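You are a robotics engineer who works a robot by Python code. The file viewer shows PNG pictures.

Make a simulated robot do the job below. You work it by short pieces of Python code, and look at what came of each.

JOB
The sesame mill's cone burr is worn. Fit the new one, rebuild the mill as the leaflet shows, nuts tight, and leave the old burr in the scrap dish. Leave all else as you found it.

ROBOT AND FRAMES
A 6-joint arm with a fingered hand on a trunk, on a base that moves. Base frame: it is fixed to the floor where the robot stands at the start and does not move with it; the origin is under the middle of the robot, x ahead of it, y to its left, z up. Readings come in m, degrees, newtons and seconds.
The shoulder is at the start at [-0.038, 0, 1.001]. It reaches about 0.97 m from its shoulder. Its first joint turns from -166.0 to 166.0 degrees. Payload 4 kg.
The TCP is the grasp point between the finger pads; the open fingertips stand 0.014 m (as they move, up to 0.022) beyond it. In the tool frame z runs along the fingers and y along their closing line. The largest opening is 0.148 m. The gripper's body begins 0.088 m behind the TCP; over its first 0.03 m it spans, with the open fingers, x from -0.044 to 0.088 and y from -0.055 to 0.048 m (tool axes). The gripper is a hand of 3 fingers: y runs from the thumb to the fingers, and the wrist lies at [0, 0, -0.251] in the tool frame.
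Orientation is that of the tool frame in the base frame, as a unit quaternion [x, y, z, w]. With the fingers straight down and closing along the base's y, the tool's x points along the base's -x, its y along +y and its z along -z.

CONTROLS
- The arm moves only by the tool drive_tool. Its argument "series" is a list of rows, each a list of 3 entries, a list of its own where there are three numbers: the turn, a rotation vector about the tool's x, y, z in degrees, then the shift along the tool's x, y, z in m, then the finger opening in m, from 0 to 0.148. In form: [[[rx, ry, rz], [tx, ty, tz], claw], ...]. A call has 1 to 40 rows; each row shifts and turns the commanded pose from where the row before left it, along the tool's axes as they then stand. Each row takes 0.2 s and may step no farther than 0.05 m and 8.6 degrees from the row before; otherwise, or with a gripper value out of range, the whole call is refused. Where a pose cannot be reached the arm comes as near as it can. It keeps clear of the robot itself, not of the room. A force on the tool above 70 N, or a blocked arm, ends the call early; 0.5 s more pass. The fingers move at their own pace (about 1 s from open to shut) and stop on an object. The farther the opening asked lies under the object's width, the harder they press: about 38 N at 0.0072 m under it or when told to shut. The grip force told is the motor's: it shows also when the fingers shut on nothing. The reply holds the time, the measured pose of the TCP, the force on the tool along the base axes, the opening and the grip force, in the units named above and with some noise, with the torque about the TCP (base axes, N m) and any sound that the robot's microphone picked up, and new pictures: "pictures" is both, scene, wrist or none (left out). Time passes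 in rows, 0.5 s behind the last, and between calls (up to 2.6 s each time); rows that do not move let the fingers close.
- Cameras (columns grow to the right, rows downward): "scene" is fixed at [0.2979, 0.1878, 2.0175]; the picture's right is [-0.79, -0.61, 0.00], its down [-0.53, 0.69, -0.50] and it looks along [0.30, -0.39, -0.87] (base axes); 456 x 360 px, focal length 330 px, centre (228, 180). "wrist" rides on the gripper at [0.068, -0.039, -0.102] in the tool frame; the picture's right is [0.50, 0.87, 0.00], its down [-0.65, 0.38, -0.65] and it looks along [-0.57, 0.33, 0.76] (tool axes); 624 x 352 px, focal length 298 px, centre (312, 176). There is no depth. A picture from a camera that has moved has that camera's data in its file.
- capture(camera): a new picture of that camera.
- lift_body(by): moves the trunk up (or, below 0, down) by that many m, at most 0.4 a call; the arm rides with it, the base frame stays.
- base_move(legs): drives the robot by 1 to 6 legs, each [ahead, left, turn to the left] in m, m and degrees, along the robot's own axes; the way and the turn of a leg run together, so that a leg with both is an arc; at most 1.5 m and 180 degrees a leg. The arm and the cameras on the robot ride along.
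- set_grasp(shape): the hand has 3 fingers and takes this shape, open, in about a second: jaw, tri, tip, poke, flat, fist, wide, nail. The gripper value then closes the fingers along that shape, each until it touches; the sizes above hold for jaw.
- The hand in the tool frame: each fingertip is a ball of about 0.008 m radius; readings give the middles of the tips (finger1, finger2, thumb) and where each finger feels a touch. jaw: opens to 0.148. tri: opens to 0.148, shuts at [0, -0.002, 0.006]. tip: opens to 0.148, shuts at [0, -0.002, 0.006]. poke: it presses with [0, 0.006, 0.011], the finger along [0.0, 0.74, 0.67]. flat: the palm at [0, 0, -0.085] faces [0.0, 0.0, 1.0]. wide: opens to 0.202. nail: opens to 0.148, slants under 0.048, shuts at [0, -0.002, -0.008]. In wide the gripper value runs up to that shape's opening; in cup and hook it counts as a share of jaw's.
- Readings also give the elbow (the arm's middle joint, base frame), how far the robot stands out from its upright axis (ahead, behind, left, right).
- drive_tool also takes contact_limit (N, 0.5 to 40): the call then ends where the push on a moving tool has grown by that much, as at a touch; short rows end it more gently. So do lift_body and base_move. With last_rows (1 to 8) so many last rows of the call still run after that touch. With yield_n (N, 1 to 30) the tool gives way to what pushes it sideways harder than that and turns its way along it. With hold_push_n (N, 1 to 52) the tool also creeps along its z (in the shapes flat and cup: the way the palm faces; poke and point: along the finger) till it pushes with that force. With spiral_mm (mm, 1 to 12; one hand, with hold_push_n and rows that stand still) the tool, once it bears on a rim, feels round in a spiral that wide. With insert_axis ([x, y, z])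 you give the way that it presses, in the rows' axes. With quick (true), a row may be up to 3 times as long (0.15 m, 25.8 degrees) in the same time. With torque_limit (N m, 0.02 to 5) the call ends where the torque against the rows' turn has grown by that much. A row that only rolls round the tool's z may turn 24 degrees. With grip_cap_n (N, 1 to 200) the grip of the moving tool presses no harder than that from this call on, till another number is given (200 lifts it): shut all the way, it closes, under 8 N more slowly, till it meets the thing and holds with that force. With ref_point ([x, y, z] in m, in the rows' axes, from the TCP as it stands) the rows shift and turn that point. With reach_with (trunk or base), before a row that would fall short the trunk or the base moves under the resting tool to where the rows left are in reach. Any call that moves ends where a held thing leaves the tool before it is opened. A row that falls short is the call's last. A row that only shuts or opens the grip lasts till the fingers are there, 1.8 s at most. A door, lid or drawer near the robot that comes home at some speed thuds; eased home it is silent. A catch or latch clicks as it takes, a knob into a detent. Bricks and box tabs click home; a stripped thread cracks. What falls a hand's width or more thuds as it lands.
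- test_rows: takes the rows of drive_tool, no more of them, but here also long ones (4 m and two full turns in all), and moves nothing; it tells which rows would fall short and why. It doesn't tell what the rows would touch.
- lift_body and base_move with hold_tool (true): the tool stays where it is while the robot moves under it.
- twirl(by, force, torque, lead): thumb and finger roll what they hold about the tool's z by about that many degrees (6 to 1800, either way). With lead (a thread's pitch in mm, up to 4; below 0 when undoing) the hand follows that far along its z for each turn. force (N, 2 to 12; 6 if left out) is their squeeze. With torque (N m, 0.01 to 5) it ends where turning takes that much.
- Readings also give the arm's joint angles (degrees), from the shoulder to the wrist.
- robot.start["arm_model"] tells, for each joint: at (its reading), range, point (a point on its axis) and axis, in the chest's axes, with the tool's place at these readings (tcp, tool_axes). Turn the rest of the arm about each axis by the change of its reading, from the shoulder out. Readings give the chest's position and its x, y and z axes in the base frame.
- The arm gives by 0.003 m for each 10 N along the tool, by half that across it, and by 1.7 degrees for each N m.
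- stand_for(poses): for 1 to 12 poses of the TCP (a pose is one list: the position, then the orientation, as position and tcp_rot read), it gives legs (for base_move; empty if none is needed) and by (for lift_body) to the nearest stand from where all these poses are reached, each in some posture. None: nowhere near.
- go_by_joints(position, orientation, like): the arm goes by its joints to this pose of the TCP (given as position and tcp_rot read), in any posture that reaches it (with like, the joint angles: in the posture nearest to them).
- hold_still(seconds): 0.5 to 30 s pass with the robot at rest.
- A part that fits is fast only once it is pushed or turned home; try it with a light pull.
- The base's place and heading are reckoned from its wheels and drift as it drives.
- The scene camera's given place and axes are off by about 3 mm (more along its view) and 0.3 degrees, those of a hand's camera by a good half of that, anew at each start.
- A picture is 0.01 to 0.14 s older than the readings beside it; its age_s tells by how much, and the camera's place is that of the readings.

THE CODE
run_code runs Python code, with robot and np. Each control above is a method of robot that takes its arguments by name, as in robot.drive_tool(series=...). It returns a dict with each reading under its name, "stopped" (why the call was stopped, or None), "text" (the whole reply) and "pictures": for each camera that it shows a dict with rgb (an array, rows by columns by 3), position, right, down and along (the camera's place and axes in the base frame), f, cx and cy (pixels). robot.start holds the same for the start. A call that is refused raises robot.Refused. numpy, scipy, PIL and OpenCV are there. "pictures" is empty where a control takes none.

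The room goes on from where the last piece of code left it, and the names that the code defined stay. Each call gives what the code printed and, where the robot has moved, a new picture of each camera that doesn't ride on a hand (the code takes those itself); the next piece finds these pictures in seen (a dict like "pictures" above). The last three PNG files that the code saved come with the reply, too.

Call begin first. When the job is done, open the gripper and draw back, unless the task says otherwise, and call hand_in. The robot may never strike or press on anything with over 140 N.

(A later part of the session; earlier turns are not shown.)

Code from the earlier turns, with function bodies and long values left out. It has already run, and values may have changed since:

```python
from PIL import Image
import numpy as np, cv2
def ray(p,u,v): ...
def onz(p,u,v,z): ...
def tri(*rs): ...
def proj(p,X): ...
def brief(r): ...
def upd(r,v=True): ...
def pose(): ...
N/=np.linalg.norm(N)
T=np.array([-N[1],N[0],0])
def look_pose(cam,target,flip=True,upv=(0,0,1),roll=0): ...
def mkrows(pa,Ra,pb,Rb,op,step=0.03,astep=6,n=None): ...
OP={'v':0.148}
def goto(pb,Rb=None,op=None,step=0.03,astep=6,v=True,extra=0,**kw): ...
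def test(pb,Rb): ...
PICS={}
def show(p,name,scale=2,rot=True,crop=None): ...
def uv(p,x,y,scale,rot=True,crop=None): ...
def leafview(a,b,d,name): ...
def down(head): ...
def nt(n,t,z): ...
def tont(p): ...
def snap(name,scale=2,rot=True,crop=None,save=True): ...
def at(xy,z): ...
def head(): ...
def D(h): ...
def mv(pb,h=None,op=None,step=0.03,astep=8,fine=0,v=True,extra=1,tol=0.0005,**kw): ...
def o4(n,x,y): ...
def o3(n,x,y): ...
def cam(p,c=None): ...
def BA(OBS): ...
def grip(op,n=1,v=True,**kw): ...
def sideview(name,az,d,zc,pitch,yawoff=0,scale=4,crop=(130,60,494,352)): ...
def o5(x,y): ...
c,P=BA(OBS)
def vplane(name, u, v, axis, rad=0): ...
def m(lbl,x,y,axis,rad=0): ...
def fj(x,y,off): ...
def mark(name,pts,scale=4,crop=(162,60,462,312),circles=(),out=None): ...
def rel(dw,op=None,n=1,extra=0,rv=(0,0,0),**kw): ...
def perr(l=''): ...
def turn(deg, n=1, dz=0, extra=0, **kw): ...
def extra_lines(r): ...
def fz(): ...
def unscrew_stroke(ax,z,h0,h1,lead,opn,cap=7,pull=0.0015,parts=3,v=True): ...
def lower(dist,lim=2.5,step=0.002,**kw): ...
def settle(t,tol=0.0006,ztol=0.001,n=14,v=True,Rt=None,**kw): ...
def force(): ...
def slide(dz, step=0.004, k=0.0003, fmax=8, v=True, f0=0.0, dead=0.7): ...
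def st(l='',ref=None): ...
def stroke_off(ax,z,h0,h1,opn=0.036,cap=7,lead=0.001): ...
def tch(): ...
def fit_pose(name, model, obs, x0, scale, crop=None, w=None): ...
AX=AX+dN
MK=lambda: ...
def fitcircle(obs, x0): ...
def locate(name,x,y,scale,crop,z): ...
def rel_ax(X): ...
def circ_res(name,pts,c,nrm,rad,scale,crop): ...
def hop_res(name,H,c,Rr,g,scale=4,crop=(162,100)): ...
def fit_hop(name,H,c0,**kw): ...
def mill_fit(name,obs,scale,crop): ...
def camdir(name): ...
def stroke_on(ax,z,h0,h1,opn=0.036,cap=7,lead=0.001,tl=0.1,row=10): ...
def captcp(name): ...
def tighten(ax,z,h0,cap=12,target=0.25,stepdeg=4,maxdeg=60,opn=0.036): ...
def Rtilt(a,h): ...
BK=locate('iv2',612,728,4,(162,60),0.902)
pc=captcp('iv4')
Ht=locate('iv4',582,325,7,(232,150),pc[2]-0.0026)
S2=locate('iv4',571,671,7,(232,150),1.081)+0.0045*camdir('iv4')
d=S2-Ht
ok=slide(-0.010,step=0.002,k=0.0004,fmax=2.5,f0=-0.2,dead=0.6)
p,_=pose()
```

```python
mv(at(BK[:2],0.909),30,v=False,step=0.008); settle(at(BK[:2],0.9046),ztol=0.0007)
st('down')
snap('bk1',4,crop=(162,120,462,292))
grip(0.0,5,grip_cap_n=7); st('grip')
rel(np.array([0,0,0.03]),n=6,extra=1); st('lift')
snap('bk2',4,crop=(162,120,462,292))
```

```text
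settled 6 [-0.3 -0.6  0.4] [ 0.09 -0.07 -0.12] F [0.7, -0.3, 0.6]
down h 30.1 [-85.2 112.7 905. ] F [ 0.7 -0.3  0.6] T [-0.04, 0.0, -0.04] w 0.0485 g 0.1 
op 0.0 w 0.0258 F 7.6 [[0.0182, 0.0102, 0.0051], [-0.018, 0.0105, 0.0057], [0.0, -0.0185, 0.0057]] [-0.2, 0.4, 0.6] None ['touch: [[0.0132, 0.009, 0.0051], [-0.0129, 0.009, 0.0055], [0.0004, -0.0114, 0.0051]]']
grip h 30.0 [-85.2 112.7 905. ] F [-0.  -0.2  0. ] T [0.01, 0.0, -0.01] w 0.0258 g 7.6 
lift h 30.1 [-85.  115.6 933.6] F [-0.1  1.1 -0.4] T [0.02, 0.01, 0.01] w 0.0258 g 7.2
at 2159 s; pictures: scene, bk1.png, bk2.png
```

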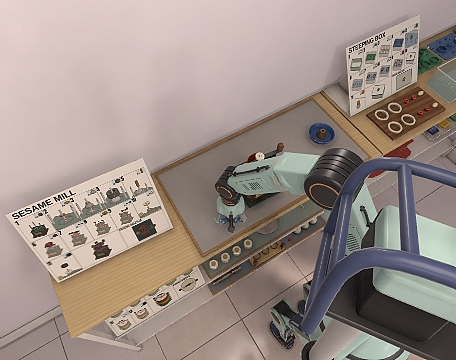

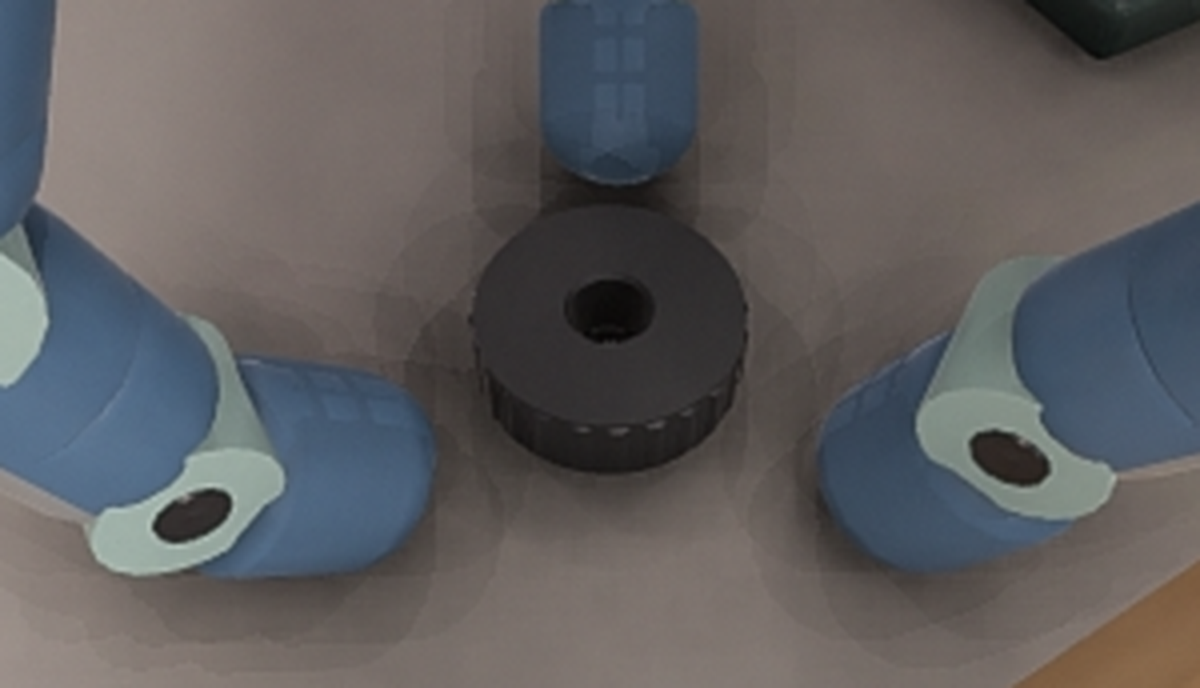

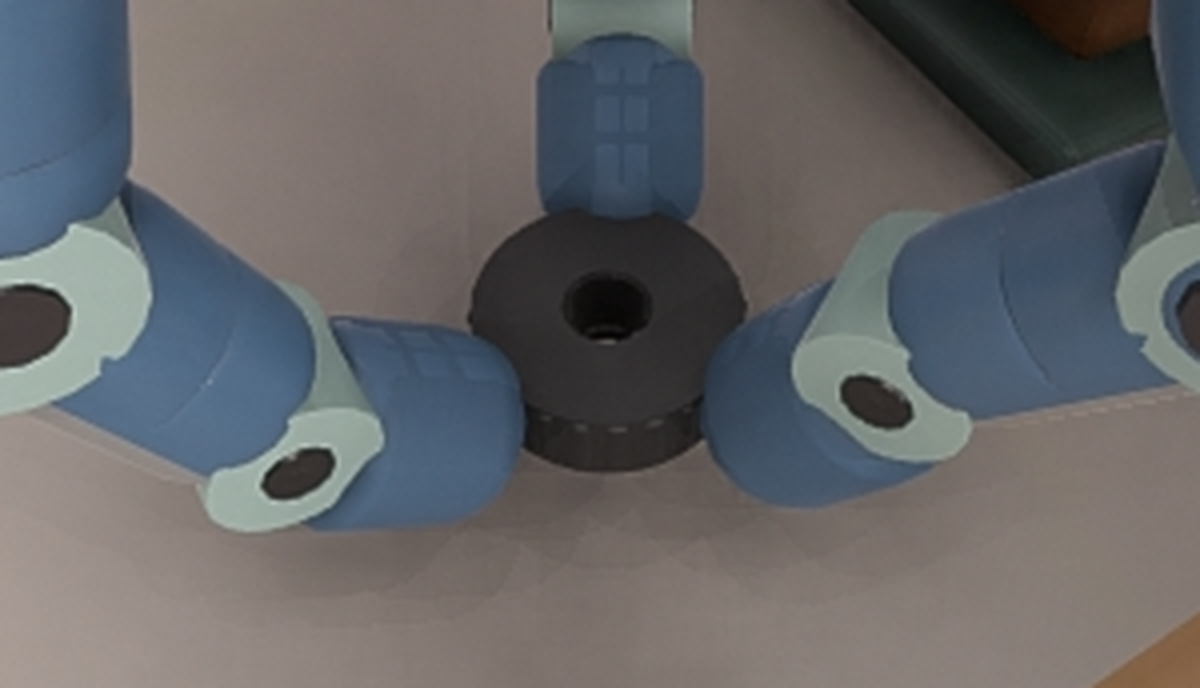

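```python
AX2=AX-0.0032*N+0.0012*T
p,_=pose()
mv(at(p[:2],1.16),30,v=False)
mv(at(AX2,1.16),150,v=False,astep=6)
mv(at(AX2,1.142),150,v=False,step=0.01); settle(at(AX2,1.140))
snap('b3',7,crop=(232,150,392,300)); st()
```

```text
settled 7 [ 0.1 -0.5  1. ] [-0.11 -0.04  0.18] F [0.5, 0.5, 0.5]
 h 149.8 [  -2.9  -53.3 1141. ] F [0.5 0.5 0.5] T [0.01, 0.0, 0.0] w 0.0252 g 6.0
at 2172 s; pictures: scene, b3.png
```

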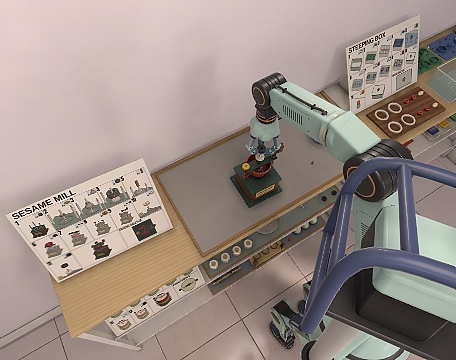

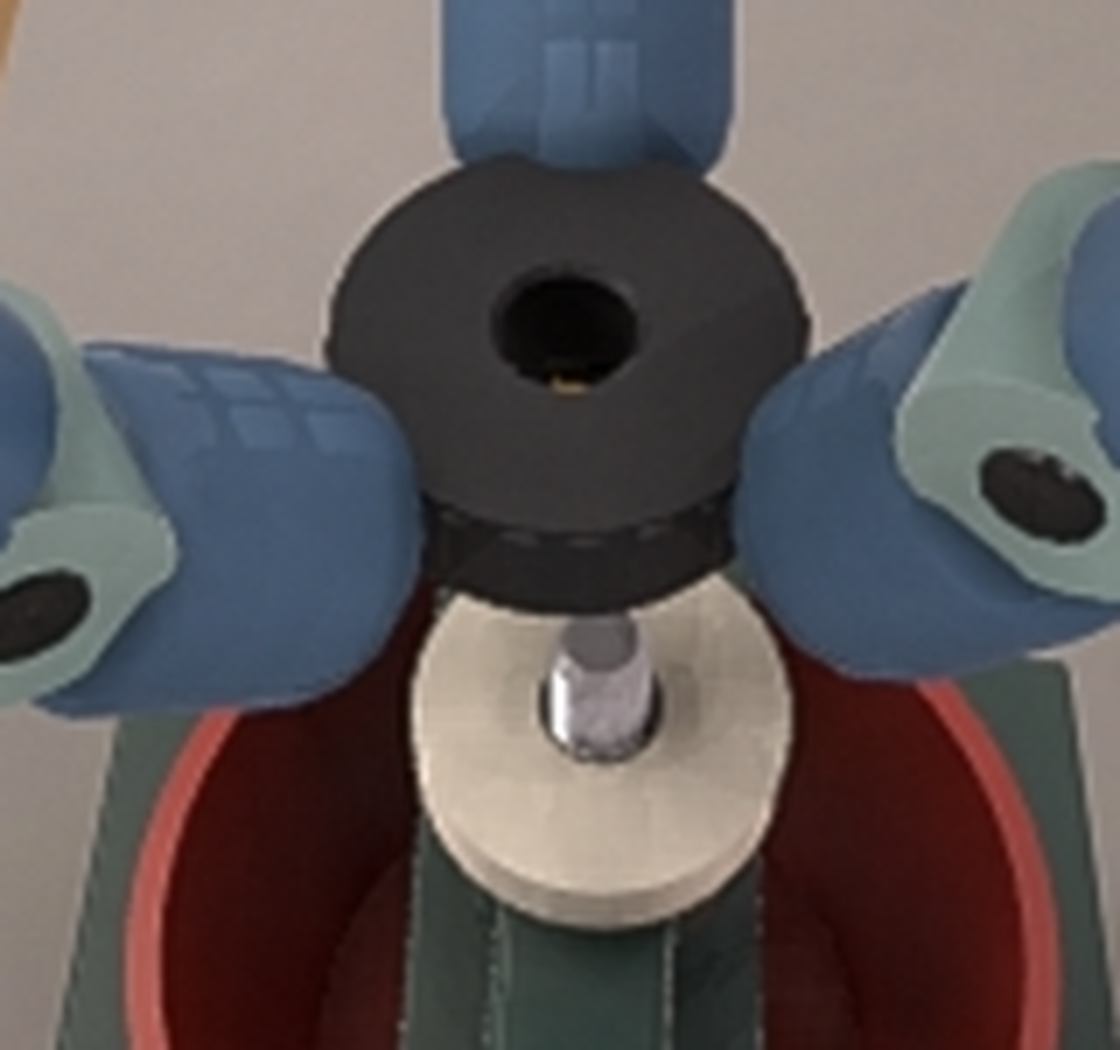

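```python
pc=captcp('b3')
Ht=locate('b3',566,325,7,(232,150),pc[2]-0.0028); S=locate('b3',600,638,7,(232,150),1.100); S2=locate('b3',602,708,7,(232,150),1.090)
print('nut',rel_ax(Ht),'shaft',rel_ax(S),rel_ax(S2),'tcp',rel_ax(pc))
d=(S+S2)/2-Ht; d[2]=0; print((tont(d)*1000).round(1))
if np.linalg.norm(d)<0.005:
    rel(d+[0,0,-0.019],n=4,extra=2); st('pre')
    snap('b4',7,crop=(232,150,392,300))
```

```text
nut [  -5.3    0.6 1138. ] shaft [  -2.7   -0.4 1100. ] [  -2.4   -1.2 1090. ] tcp [  -5.7    0.  1140.8]
[ 2.7 -1.4  0. ]
pre h 149.8 [  -1.3  -54.5 1120.4] F [ 0.   0.  -0.4] T [0.04, 0.03, -0.04] w 0.0252 g 6.1
at 2173 s; pictures: scene, b4.png
```

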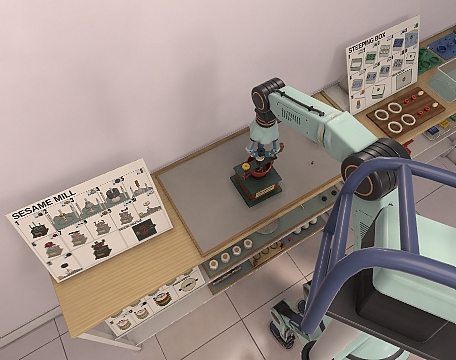

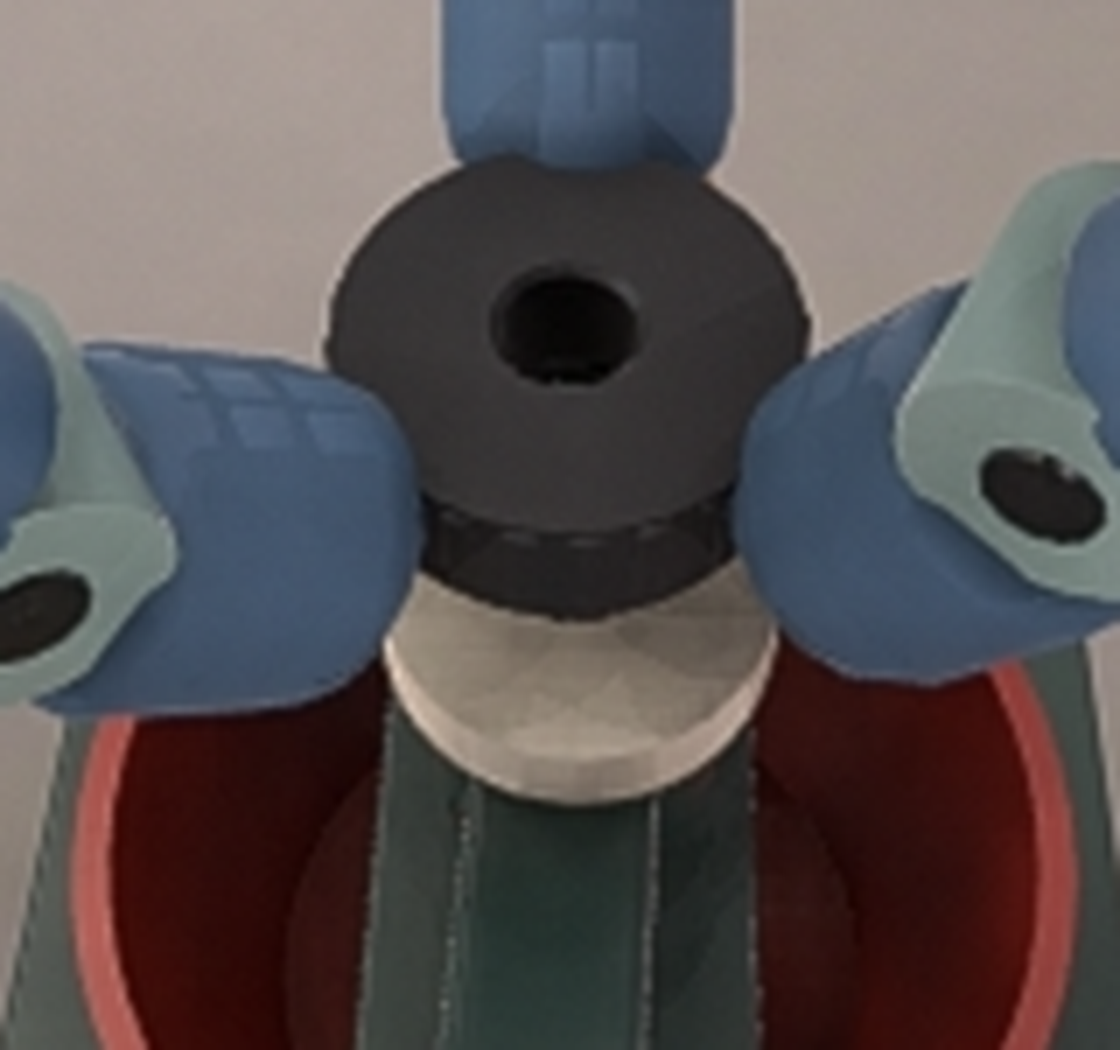

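```python
pc=captcp('b4')
Ht=locate('b4',566,325,7,(232,150),pc[2]-0.0028); S2=locate('b4',578,760,7,(232,150),1.090)+0.0152*camdir('b4')
Sref=locate('b3',600,893,7,(232,150),1.090)+0.0152*camdir('b3')
d=S2+(S-Sref)*0.6-Ht; d[2]=0; print((tont(d)*1000).round(1),(tont(S-Sref)*1000).round(1))
if np.linalg.norm(d)<0.003:
    rel(d*0.8+[0,0,-0.001],n=1,extra=2); st('pre')
    r=lower(0.012,lim=2.2,step=0.001)
    snap('b5',7,crop=(232,150,392,300))
```

```text
[0.8 0.1 0. ] [ 0.1  0.6 10. ]
pre h 149.8 [  -0.6  -53.9 1120.4] F [-0.1 -0.1  0. ] T [0.0, 0.02, 0.01] w 0.0252 g 6.1 
lower h 149.8 [  -0.5  -54.3 1110.2] F [0.1 1.3 0.4] T [0.02, 0.01, -0.03] w 0.0253 g 6.3 ['stopped in row 12: the force on the tool changed by as much as was ask']
at 2177 s; pictures: scene, b5.png
```

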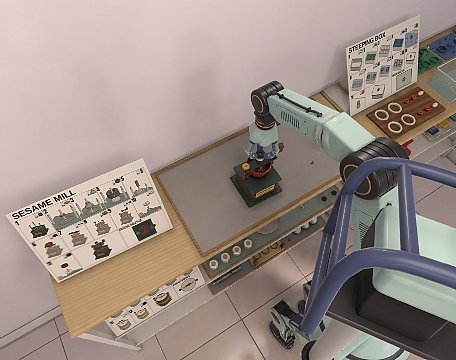

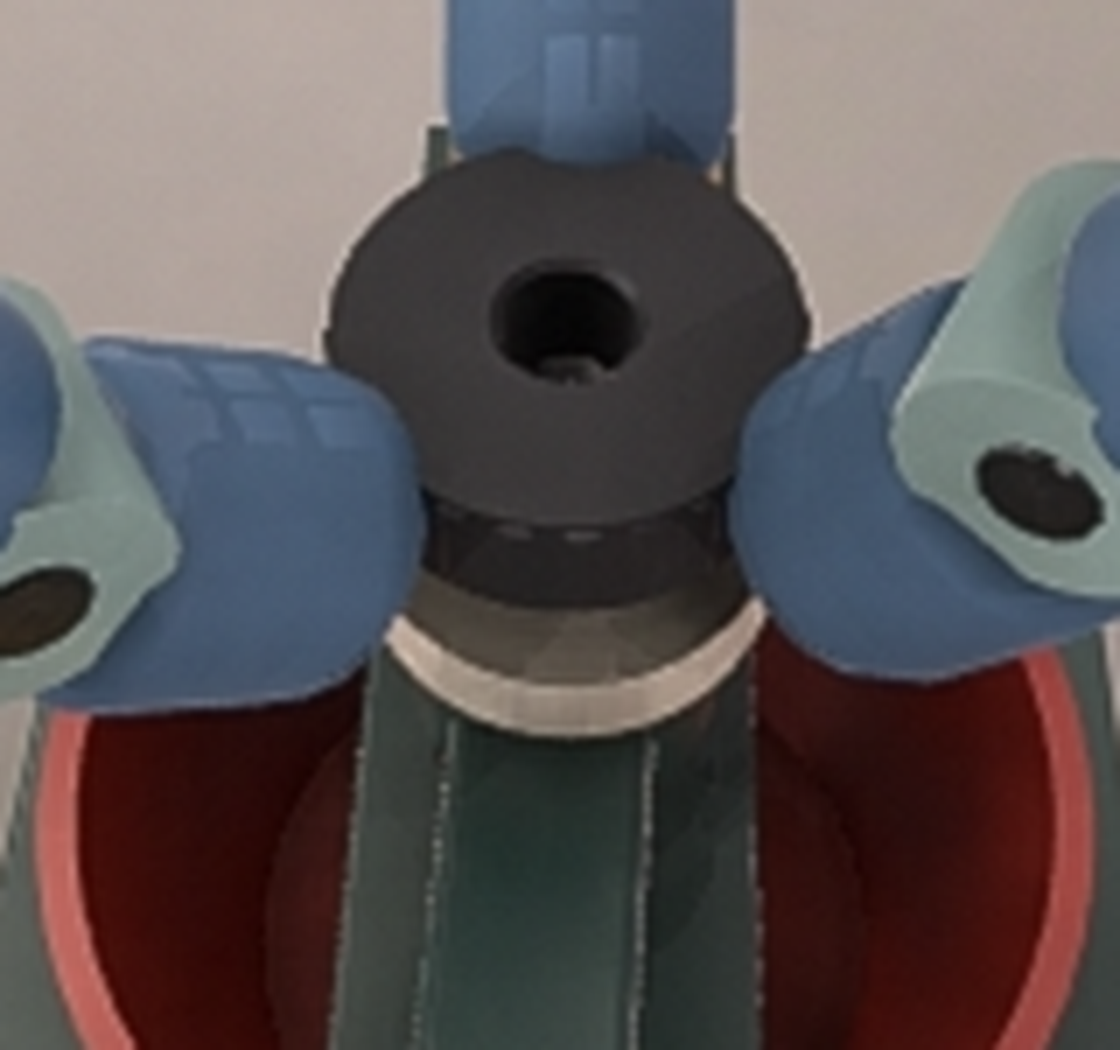

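```python
for i in range(4):
    rel(np.array([0,0,-0.0005]),extra=3); st('push')
    if force()[2]>1.2: break
ha=head()
r=turn(120,n=14,dz=-0.0005,extra=2,torque_limit=0.12,ref_point=[0.001,0.0015,0]); st('turned'); onB=ha-head()
for i in range(4):
    rel(np.array([0,0,0.0006]),extra=3); st('pull')
    if force()[2]<-2.0: break
snap('b5',7,crop=(232,150,392,300))
```

```text
push h 149.8 [  -0.5  -54.3 1110.3] F [-0.1  0.8  0.6] T [-0.01, -0.01, -0.04] w 0.0253 g 6.4 
push h 149.8 [  -0.2  -54.5 1110. ] F [-1.1  1.6  2.4] T [0.01, 0.02, -0.02] w 0.0252 g 6.7 
turned h 30.0 [  -2.2  -54.6 1109. ] F [-2.   3.3  2.4] T [0.05, -0.01, -0.01] w 0.0264 g 7.4 
pull h 30.0 [  -2.2  -54.5 1109.3] F [-1.8  2.9  0.8] T [0.04, 0.04, 0.08] w 0.026 g 7.0 
pull h 30.0 [  -2.2  -54.8 1109.4] F [-1.6  4.8  0.3] T [0.04, 0.01, 0.06] w 0.0261 g 7.6 
pull h 30.1 [  -4.2  -54.7 1109.6] F [-2.6  4.3 -1.3] T [0.06, 0.02, 0.03] w 0.0258 g 7.0 
pull h 30.1 [  -4.1  -54.6 1109.7] F [-2.8  4.2 -1.8] T [0.06, 0.03, 0.04] w 0.0255 g 6.2
at 2186 s; pictures: scene, b5.png
```

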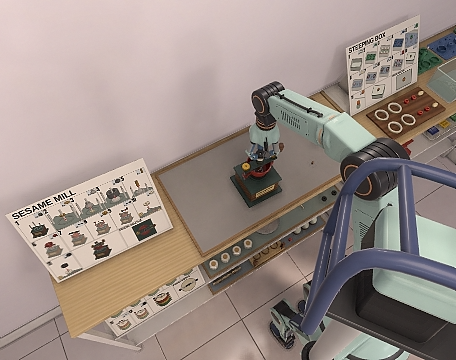

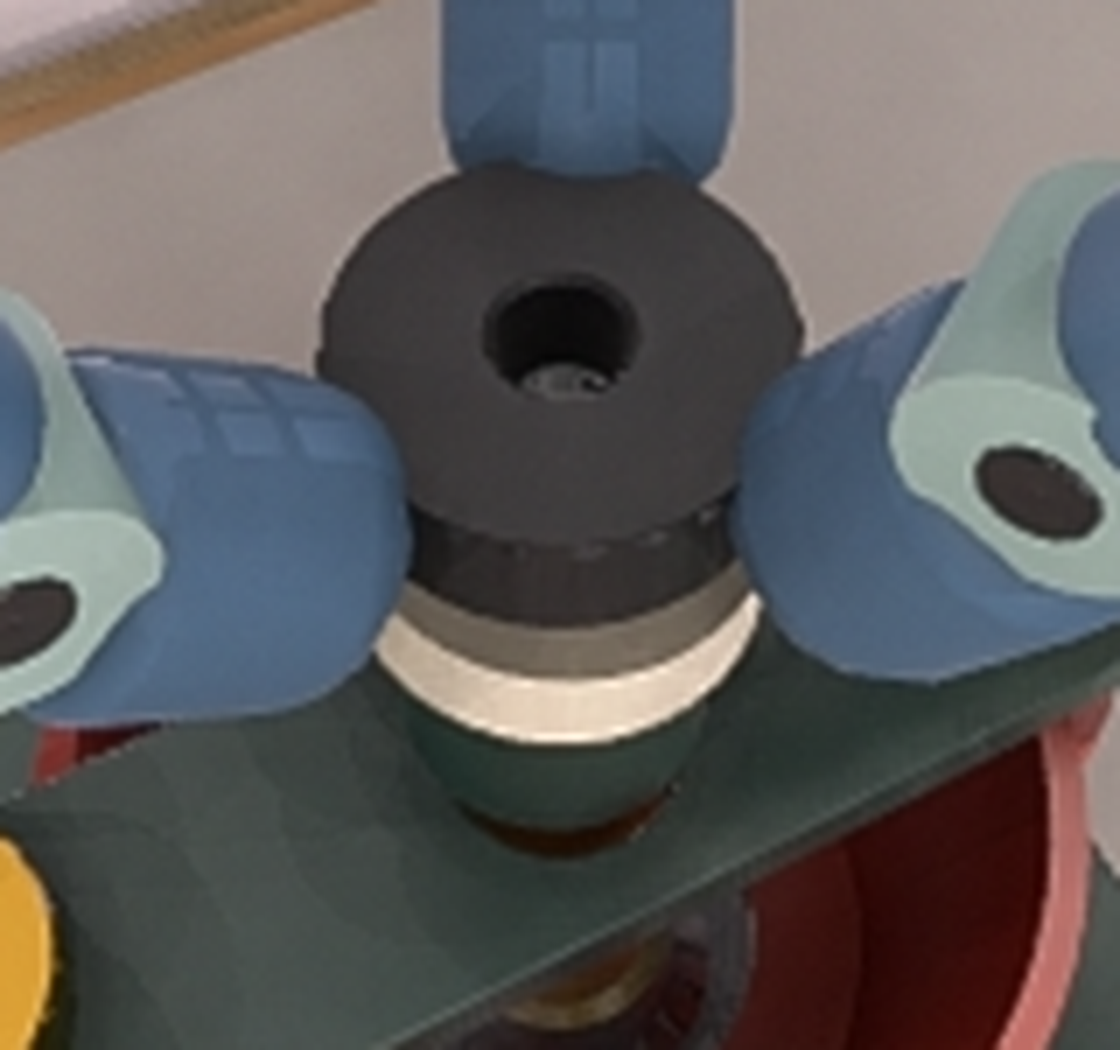

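```python
rel(np.array([-0.0006,0.001,-0.001]),extra=2)
AX2=AX-0.0032*N+0.0012*T
def zB(): return max(1.1045,1.1043+(1450-onB)/360*0.00125)
for k in range(3):
    res,d=stroke_on(AX2,zB(),160,-140,opn=0.042,cap=7,lead=0.00125,tl=0.12,row=12); onB+=d
    print(res,round(d),round(onB))
    if res!='ok': break
snap('b5',7,crop=(232,150,392,300))
```

```text
on h -140.2 [  -2.5  -53.5 1108.3] F [-1.2 -0.6  0.2] T [-0.04, -0.02, 0.02] w 0.0287 g 6.9 
ok 300 420
on h -140.2 [  -4.4  -55.  1107.1] F [2.4 2.1 0.2] T [0.01, -0.03, 0.08] w 0.0266 g 6.7 
ok 300 720
on h -140.0 [  -2.6  -53.5 1105.8] F [ 0.2 -0.8 -0.2] T [-0.01, 0.01, 0.01] w 0.0262 g 5.3 
ok 300 1019
at 2236 s; pictures: scene, b5.png
```

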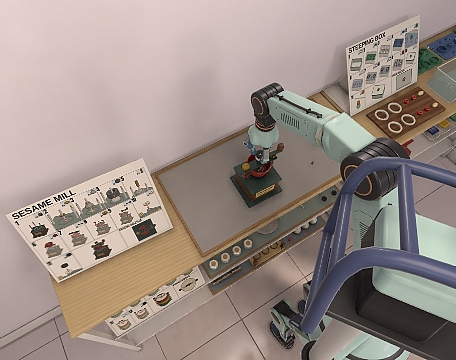

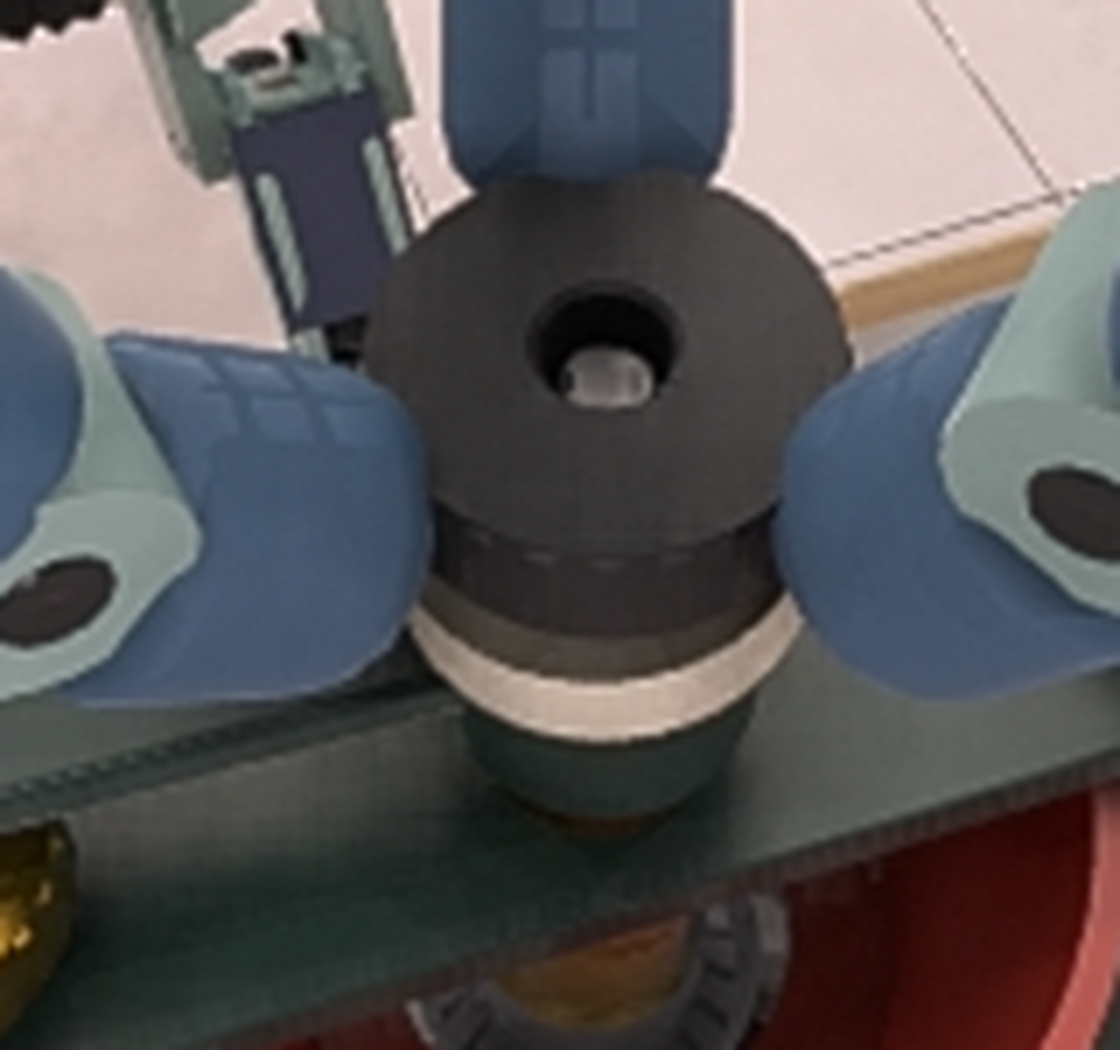

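```python
res,d=stroke_on(AX2,zB(),160,-50,opn=0.042,cap=7,lead=0.00125,tl=0.12,row=12); onB+=d
print(res,round(d),round(onB))
if res=='ok':
    res,d=stroke_on(AX2,zB(),150,30,opn=0.042,cap=7,lead=0.00125,tl=0.12,row=8); onB+=d
    print(res,round(d),round(onB))
snap('b6',3,crop=(132,60,562,352))
```

```text
on h -50.1 [  -1.3  -53.7 1105.1] F [ 5.4 -1.  -0.3] T [-0.03, -0.03, 0.03] w 0.026 g 7.1 
ok 210 1229
on h 29.8 [  -5.1  -54.1 1104.4] F [-0.1  1.8  0.2] T [0.01, 0.01, 0.01] w 0.024 g 6.9 
ok 120 1349
at 2269 s; pictures: scene, b6.png
```

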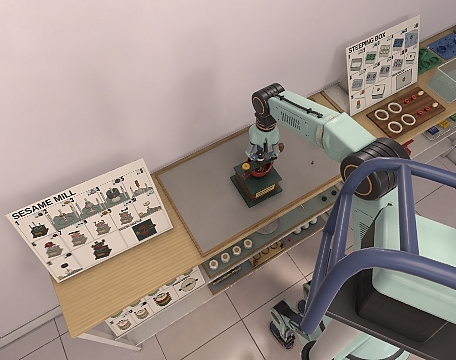

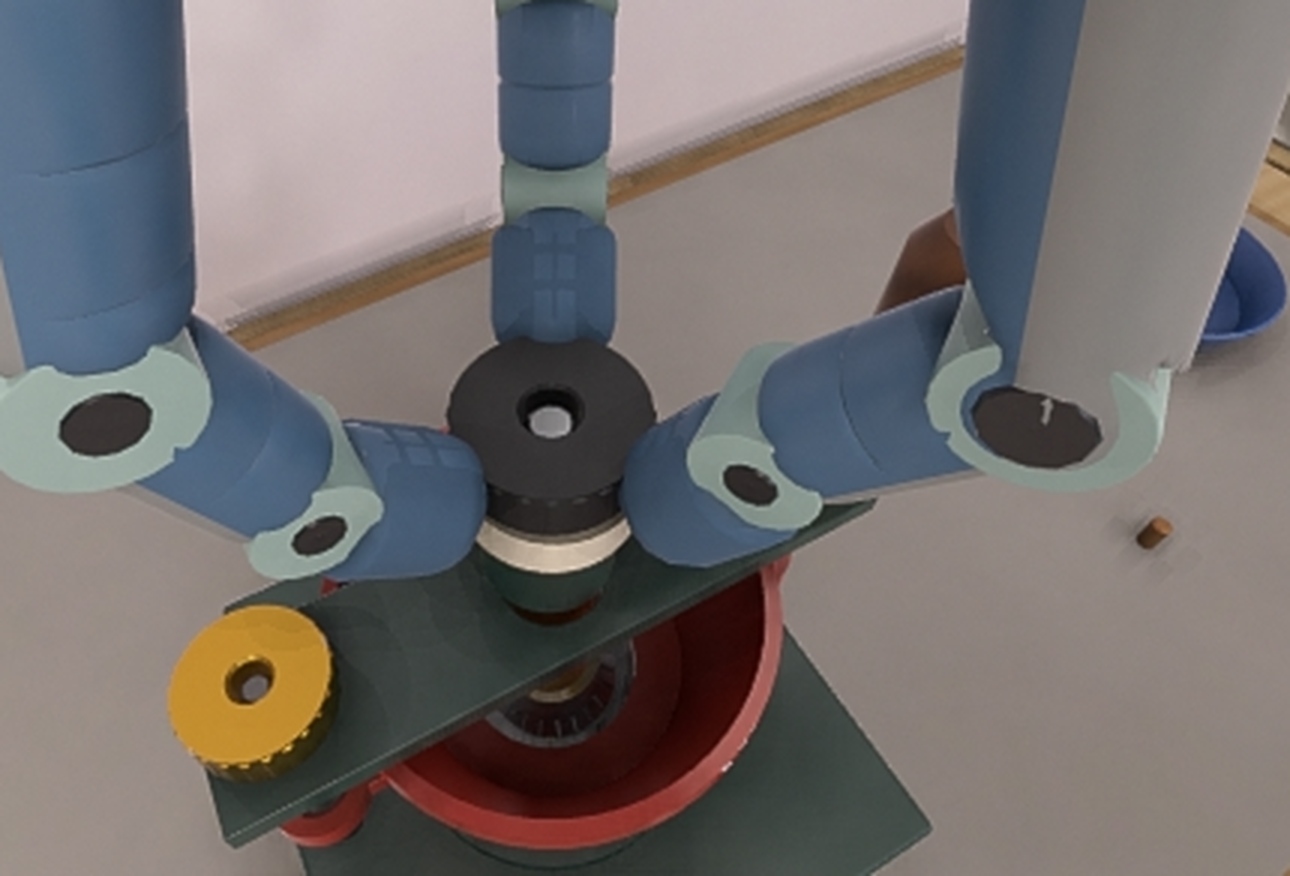

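```python
ims=[]
for k in range(3):
    res,d=stroke_on(AX2,zB(),90,30,opn=0.042,cap=7,lead=0.00125,tl=0.12,row=6); onB+=d
    print(res,round(d),round(onB))
    p=snap('b7',save=False); ims.append(np.array(Image.fromarray(p['rgb']).rotate(180).crop((232,100,532,300)).resize((600,400),Image.LANCZOS)))
    if res!='ok': break
Image.fromarray(np.concatenate(ims,0)).save('seq.png')
```

```text
on h 30.0 [  -3.8  -51.9 1103.9] F [0.  0.8 0.1] T [0.02, 0.02, 0.0] w 0.0233 g 6.7 
ok 60 1409
on h 52.9 [  -3.2  -51.9 1104.8] F [ 0.1 -0.6 -0.6] T [0.0, -0.02, 0.13] w 0.0253 g 7.0 ['stopped in row 7: the torque grew by the amount asked; the commanded p']
torque 37 1446
at 2286 s; pictures: scene, seq.png
```

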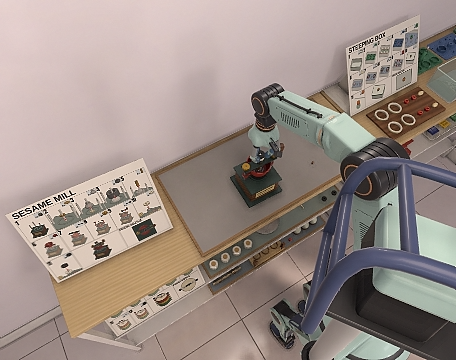

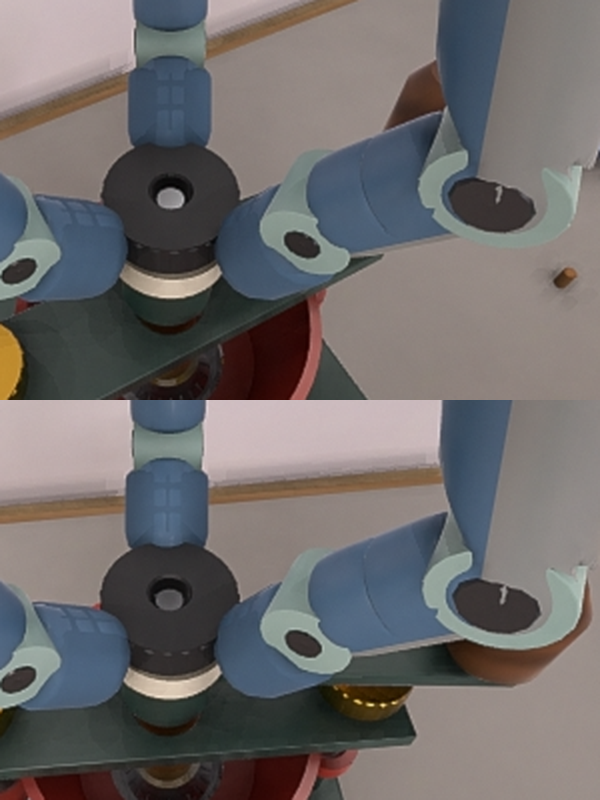

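```python
grip(0.042,2,v=False); mv(at(AX2,1.1045),100,v=False); snap('t0',3,crop=(162,100,562,352))
t=tighten(AX2,1.1045,100,cap=16,target=0.36,maxdeg=28,opn=0.042)
grip(0.042,2,v=False); mv(at(AX2,1.1045),100,v=False); snap('t1',3,crop=(162,100,562,352))
```

```text
gripped h 99.8 [  -3.2  -53.6 1103.5] F [ 0.8 -0.3  0.2] T [0.03, -0.03, -0.01] w 0.0242 g 11.4 
4 [0.01, -0.05, 0.03] [ 0.4 -0.4 -0. ] 0.0241 11.3 []
8 [0.02, -0.01, 0.09] [ 0.3 -0.9 -0.2] 0.0246 15.8 []
12 [0.01, 0.01, 0.18] [-0.2 -0.8  0.3] 0.0244 16.5 []
16 [0.01, -0.03, 0.24] [-0.5 -3.1  0.4] 0.0242 16.0 []
20 [0.0, -0.02, 0.27] [-1.  -0.4 -0.1] 0.0242 16.1 []
24 [0.04, -0.01, 0.32] [-2.3 -1.6 -0.2] 0.0241 16.3 []
28 [0.02, 0.0, 0.31] [-3.  -1.5 -0.1] 0.024 16.1 []
at 2302 s; pictures: scene, t0.png, t1.png
```

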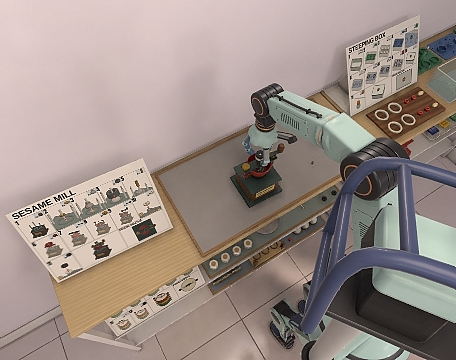

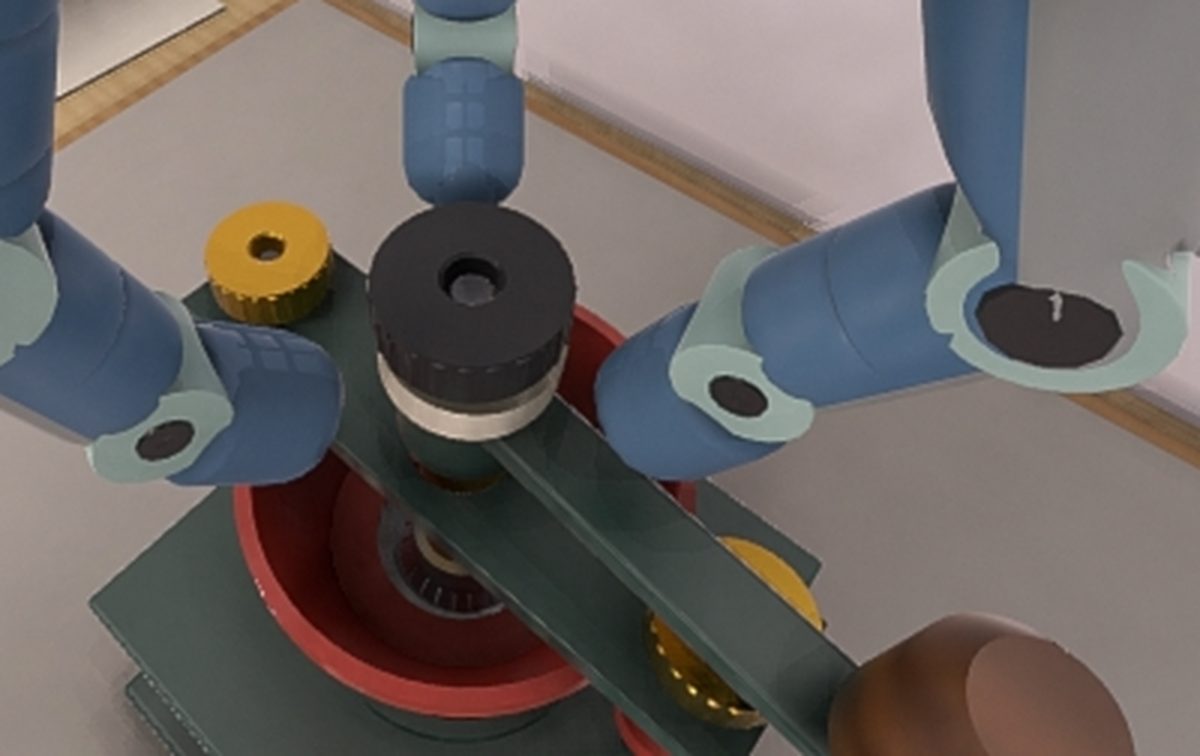

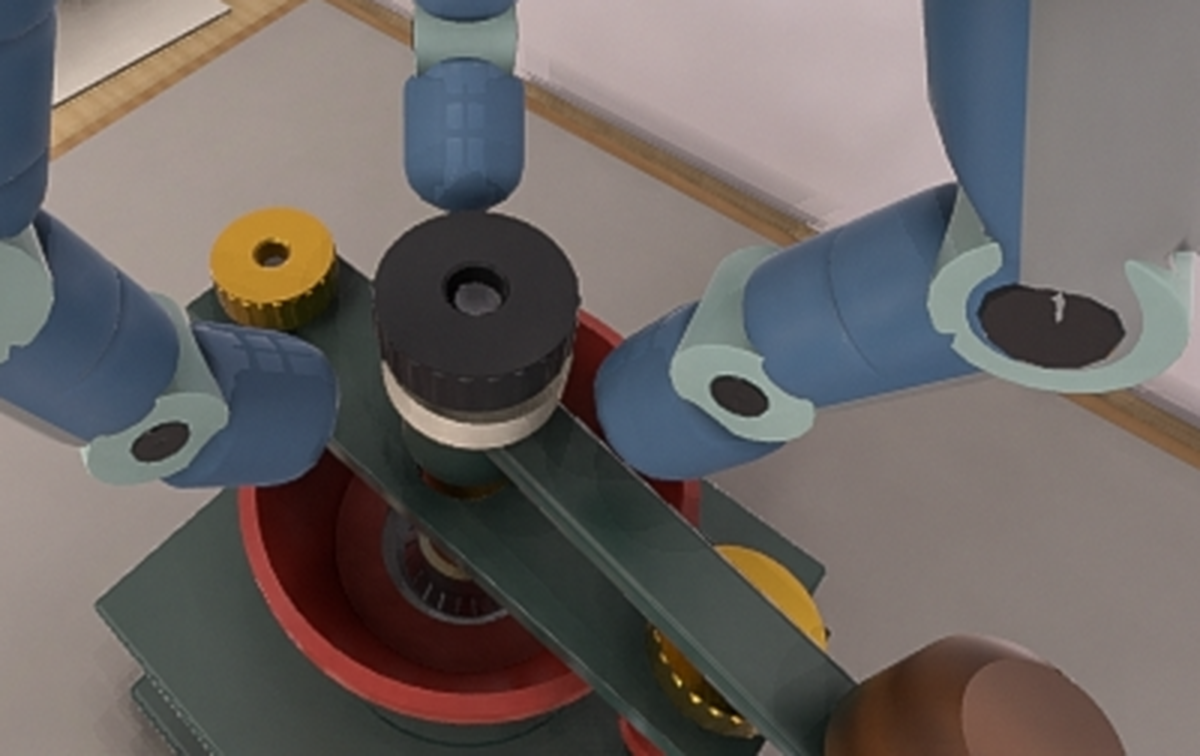

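```python
t=tighten(AX2,1.1045,100,cap=20,target=0.39,maxdeg=32,opn=0.042)
grip(0.042,2,v=False); mv(at(AX2,1.1045),100,v=False); snap('t2',3,crop=(162,100,562,352))
```

```text
gripped h 99.9 [  -4.1  -50.8 1103.9] F [0.7 0.4 0.1] T [0.0, -0.02, -0.01] w 0.0258 g 14.4 
4 [0.0, -0.06, 0.03] [0.6 0.3 0.2] 0.0258 14.0 []
8 [-0.01, -0.03, 0.03] [1.7 1.7 0.1] 0.0251 20.2 []
12 [-0.04, 0.04, 0.13] [2.  1.6 0. ] 0.025 20.2 []
16 [-0.01, -0.02, 0.23] [2.6 1.7 0. ] 0.025 19.9 []
20 [0.01, 0.01, 0.33] [ 1.5  1.7 -0.1] 0.025 19.9 []
24 [-0.02, 0.01, 0.43] [1.8 2.8 0.1] 0.0258 20.0 []
at 2316 s; pictures: scene, t2.png
```

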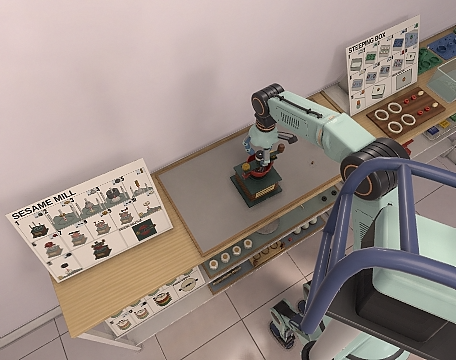

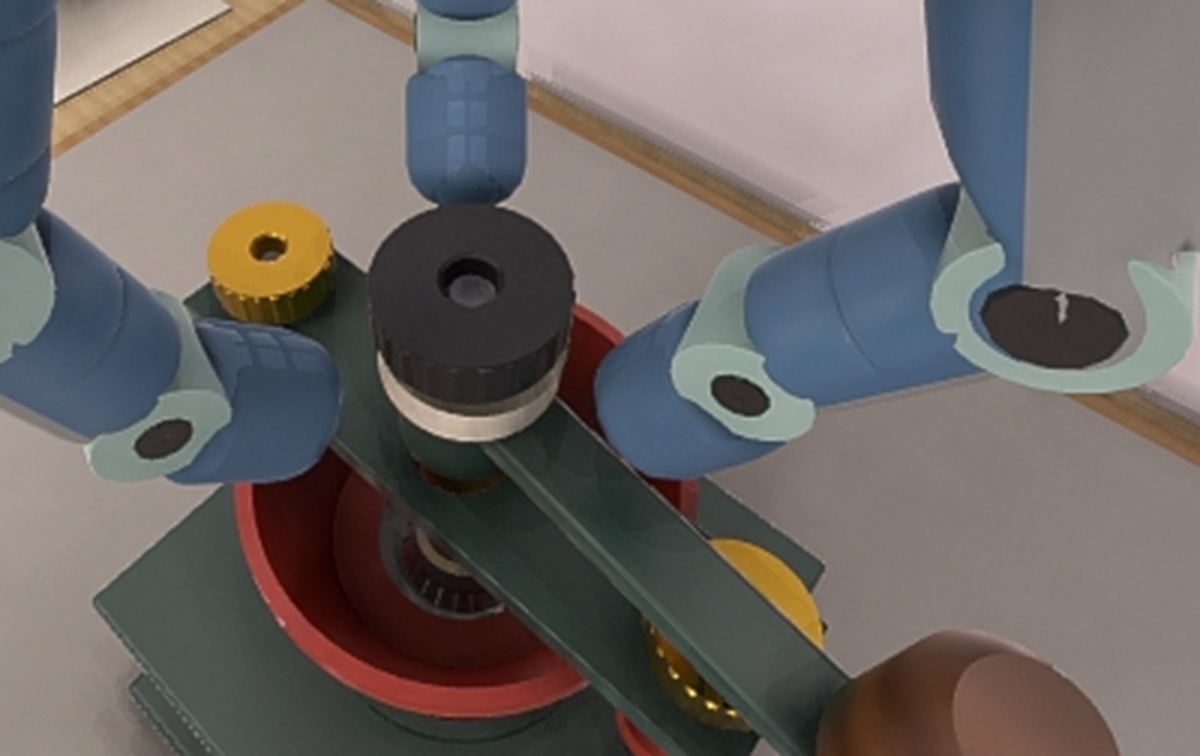

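```python
p,_=pose()
mv(at(p[:2],1.135),100,op=0.05,v=False,step=0.012); mv(at(AX2,1.19),60,v=False)
r=robot.set_grasp(shape='jaw'); upd(r,False); OP['v']=0.148
mv(at(AX2-0.03*N,1.19),60,v=False)
snap('fin_top',2)
print(list(PICS.keys()))
for k in PICS:
    q=PICS[k]
    if abs(q['along'][2])<0.45: print(k,rel_ax(np.array(q['position'])),np.round(tont(np.array(q['along'])),2))
print(sideview('x',-22,0.25,1.10,8))
```

```text
['l1', 'l2', 'l3', 'l4', 'm1', 'a0', 'a1', 'a2', 'a3', 'a4', 'h_jaw_0.04', 'h_jaw_0.0', 'h_tri_0.04', 'h_tri_0.0', 'h_tip_0.04', 'h_tip_0.0', 'h_nail_0.04', 'h_nail_0.0', 's1', 'g1', 'g2', 'g3', 'g4', 'g5', 'g6', 'g7', 'g8', 'g9', 'g10', 'g11', 'g12', 'g13', 'g14', 'b1', 'i1', 'i2', 'i3', 'i4', 'i5', 'b2', 'c1', 'c2', 'c3', 'c4', 'c5', 'c6', 'c7', 'n0', 'n1', 'n2', 'n3', 'n4', 'n5', 'n6', 'n7', 'r1', 'r2', 'r3', 'br0', 'br1', 'br2', 'br3', 'br4', 'br5', 'br6', 'br7', 'br8', 'br9', 'br10', 'br11', 'br12', 'br13', 'hp0', 'hp1', 'hp2', 'hp3', 'hp4', 'hp5', 'sl0', 'd0', 'd1', 'd2', 'sl1', 'sl2', 'sl3', 'sl4', 'sl5', 'rg1', 'rg2', 'rg3', 'rg4', 'rg5', 'ob1', 'ob2', 'ob3', 'ob4', 'ob5', 'nb1', 'nb2', 'nb3', 'nb4', 'nb5', 'nb6', 'rg6', 'rg7', 'rg8', 'rg9', 'rg10', 'sl6', 'sl7', 'sl8', 'sl9', 'sl10', 'hp6', 'hp7', 'hp8', 'hp9', 'hp10', 'hp11', 'hp12', 'br14', 'br15', 'br16', 'br17', 'br18', 'br19', 'br20', 'nl1', 'nl2', 'nl3', 'nl4', 'nl5', 'nl6', 'a', 'top', 'b', 'c', 'cr', 'cr2', 'cr3', 'k0', 'k1', 'k2', 'k3', 'k4', 'iv', 'iv2', 'iv3', 'iv4', 'bk', 'bk1', 'bk2', 'b3', 'b4', 'b5', 'b6', 'b7', 't0', 't1', 't2', 'fin_top']
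l1 [-280.3  582.6 1153.3] [ 0.93 -0.06 -0.36]
s1 [-228.5   94.9 1100.6] [ 0.92 -0.37 -0.14]
tips [array([-0.113,  0.122,  1.043]), array([-0.054,  0.022,  1.125]), array([-0.166, -0.009,  1.044])]
(array([ 0.5166, -0.2873,  1.0751]), Rotation.from_matrix(array([[-0.1414,  0.8626,  0.4857],
                            [ 0.8081,  0.384 , -0.4467],
                            [-0.5718,  0.3293, -0.7514]])))
at 2321 s; pictures: scene, fin_top.png
```

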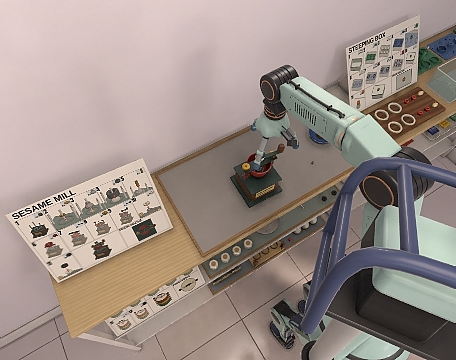

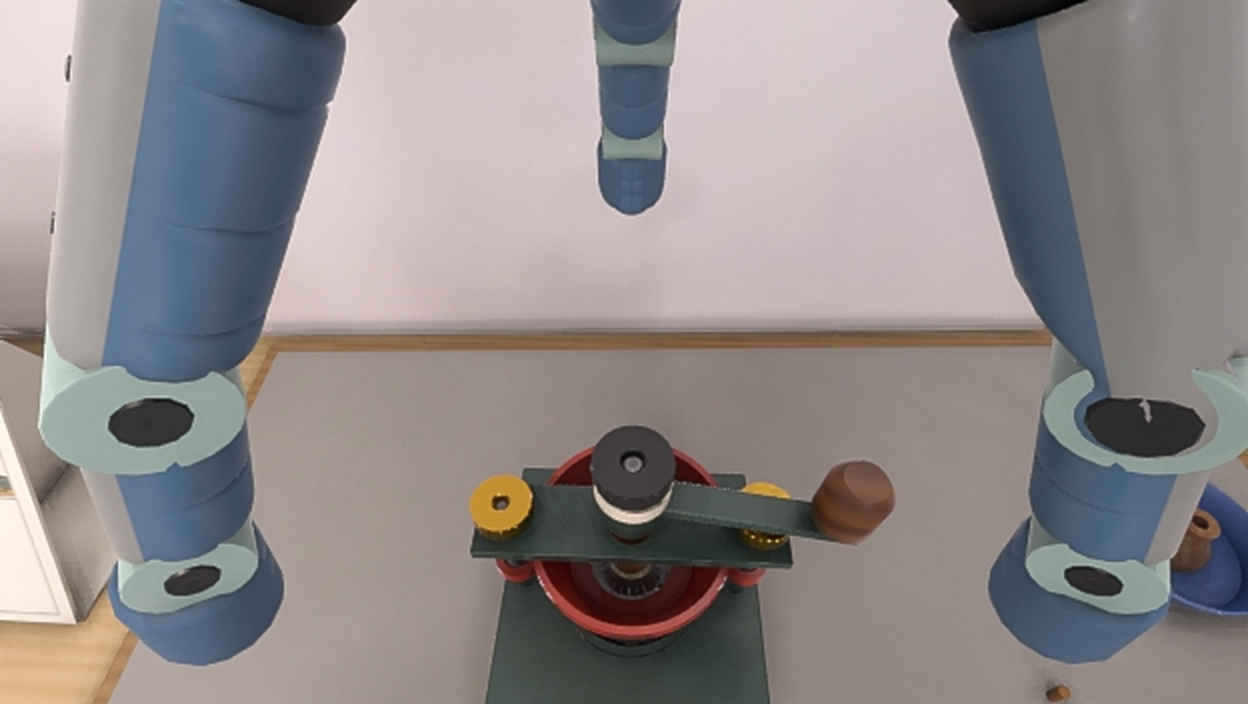

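```python
pb,Rb=sideview('x',-22,0.25,1.10,8)
goto(pb+[0,0,0.13],Rb,v=False)
goto(pb,Rb,step=0.02,extra=2,contact_limit=8)
snap('s2',save=False)
a=[np.array(Image.fromarray(PICS[k]['rgb']).rotate(180).crop((190,95,470,352)).resize((840,771),Image.LANCZOS)) for k in ('s1','s2')]
Image.fromarray(np.concatenate(a,1)).save('cmp.png')
print(rel_ax(np.array(PICS['s2']['position'])), rel_ax(P['knob']))
```

```text
tips [array([-0.113,  0.122,  1.043]), array([-0.054,  0.022,  1.125]), array([-0.166, -0.009,  1.044])]
clock=2328.8 | position=[0.5156, -0.286, 1.0741] | contact_force=[-0.1, 0.7, 0.7] | ft_torque=[-0.02, -0.04, 0.02] | gripper_width=0.1469 | grip_force=0.0 | stopped= None
  err mm [-1.   1.3 -1. ] deg 0.35 J [-29.3, -10.0, 0.0, 141.5, -73.0, 36.7, 50.9]
[-234.4   94.  1099.8] [   0.3  -81.5 1106.5]
at 2329 s; pictures: scene, cmp.png
```

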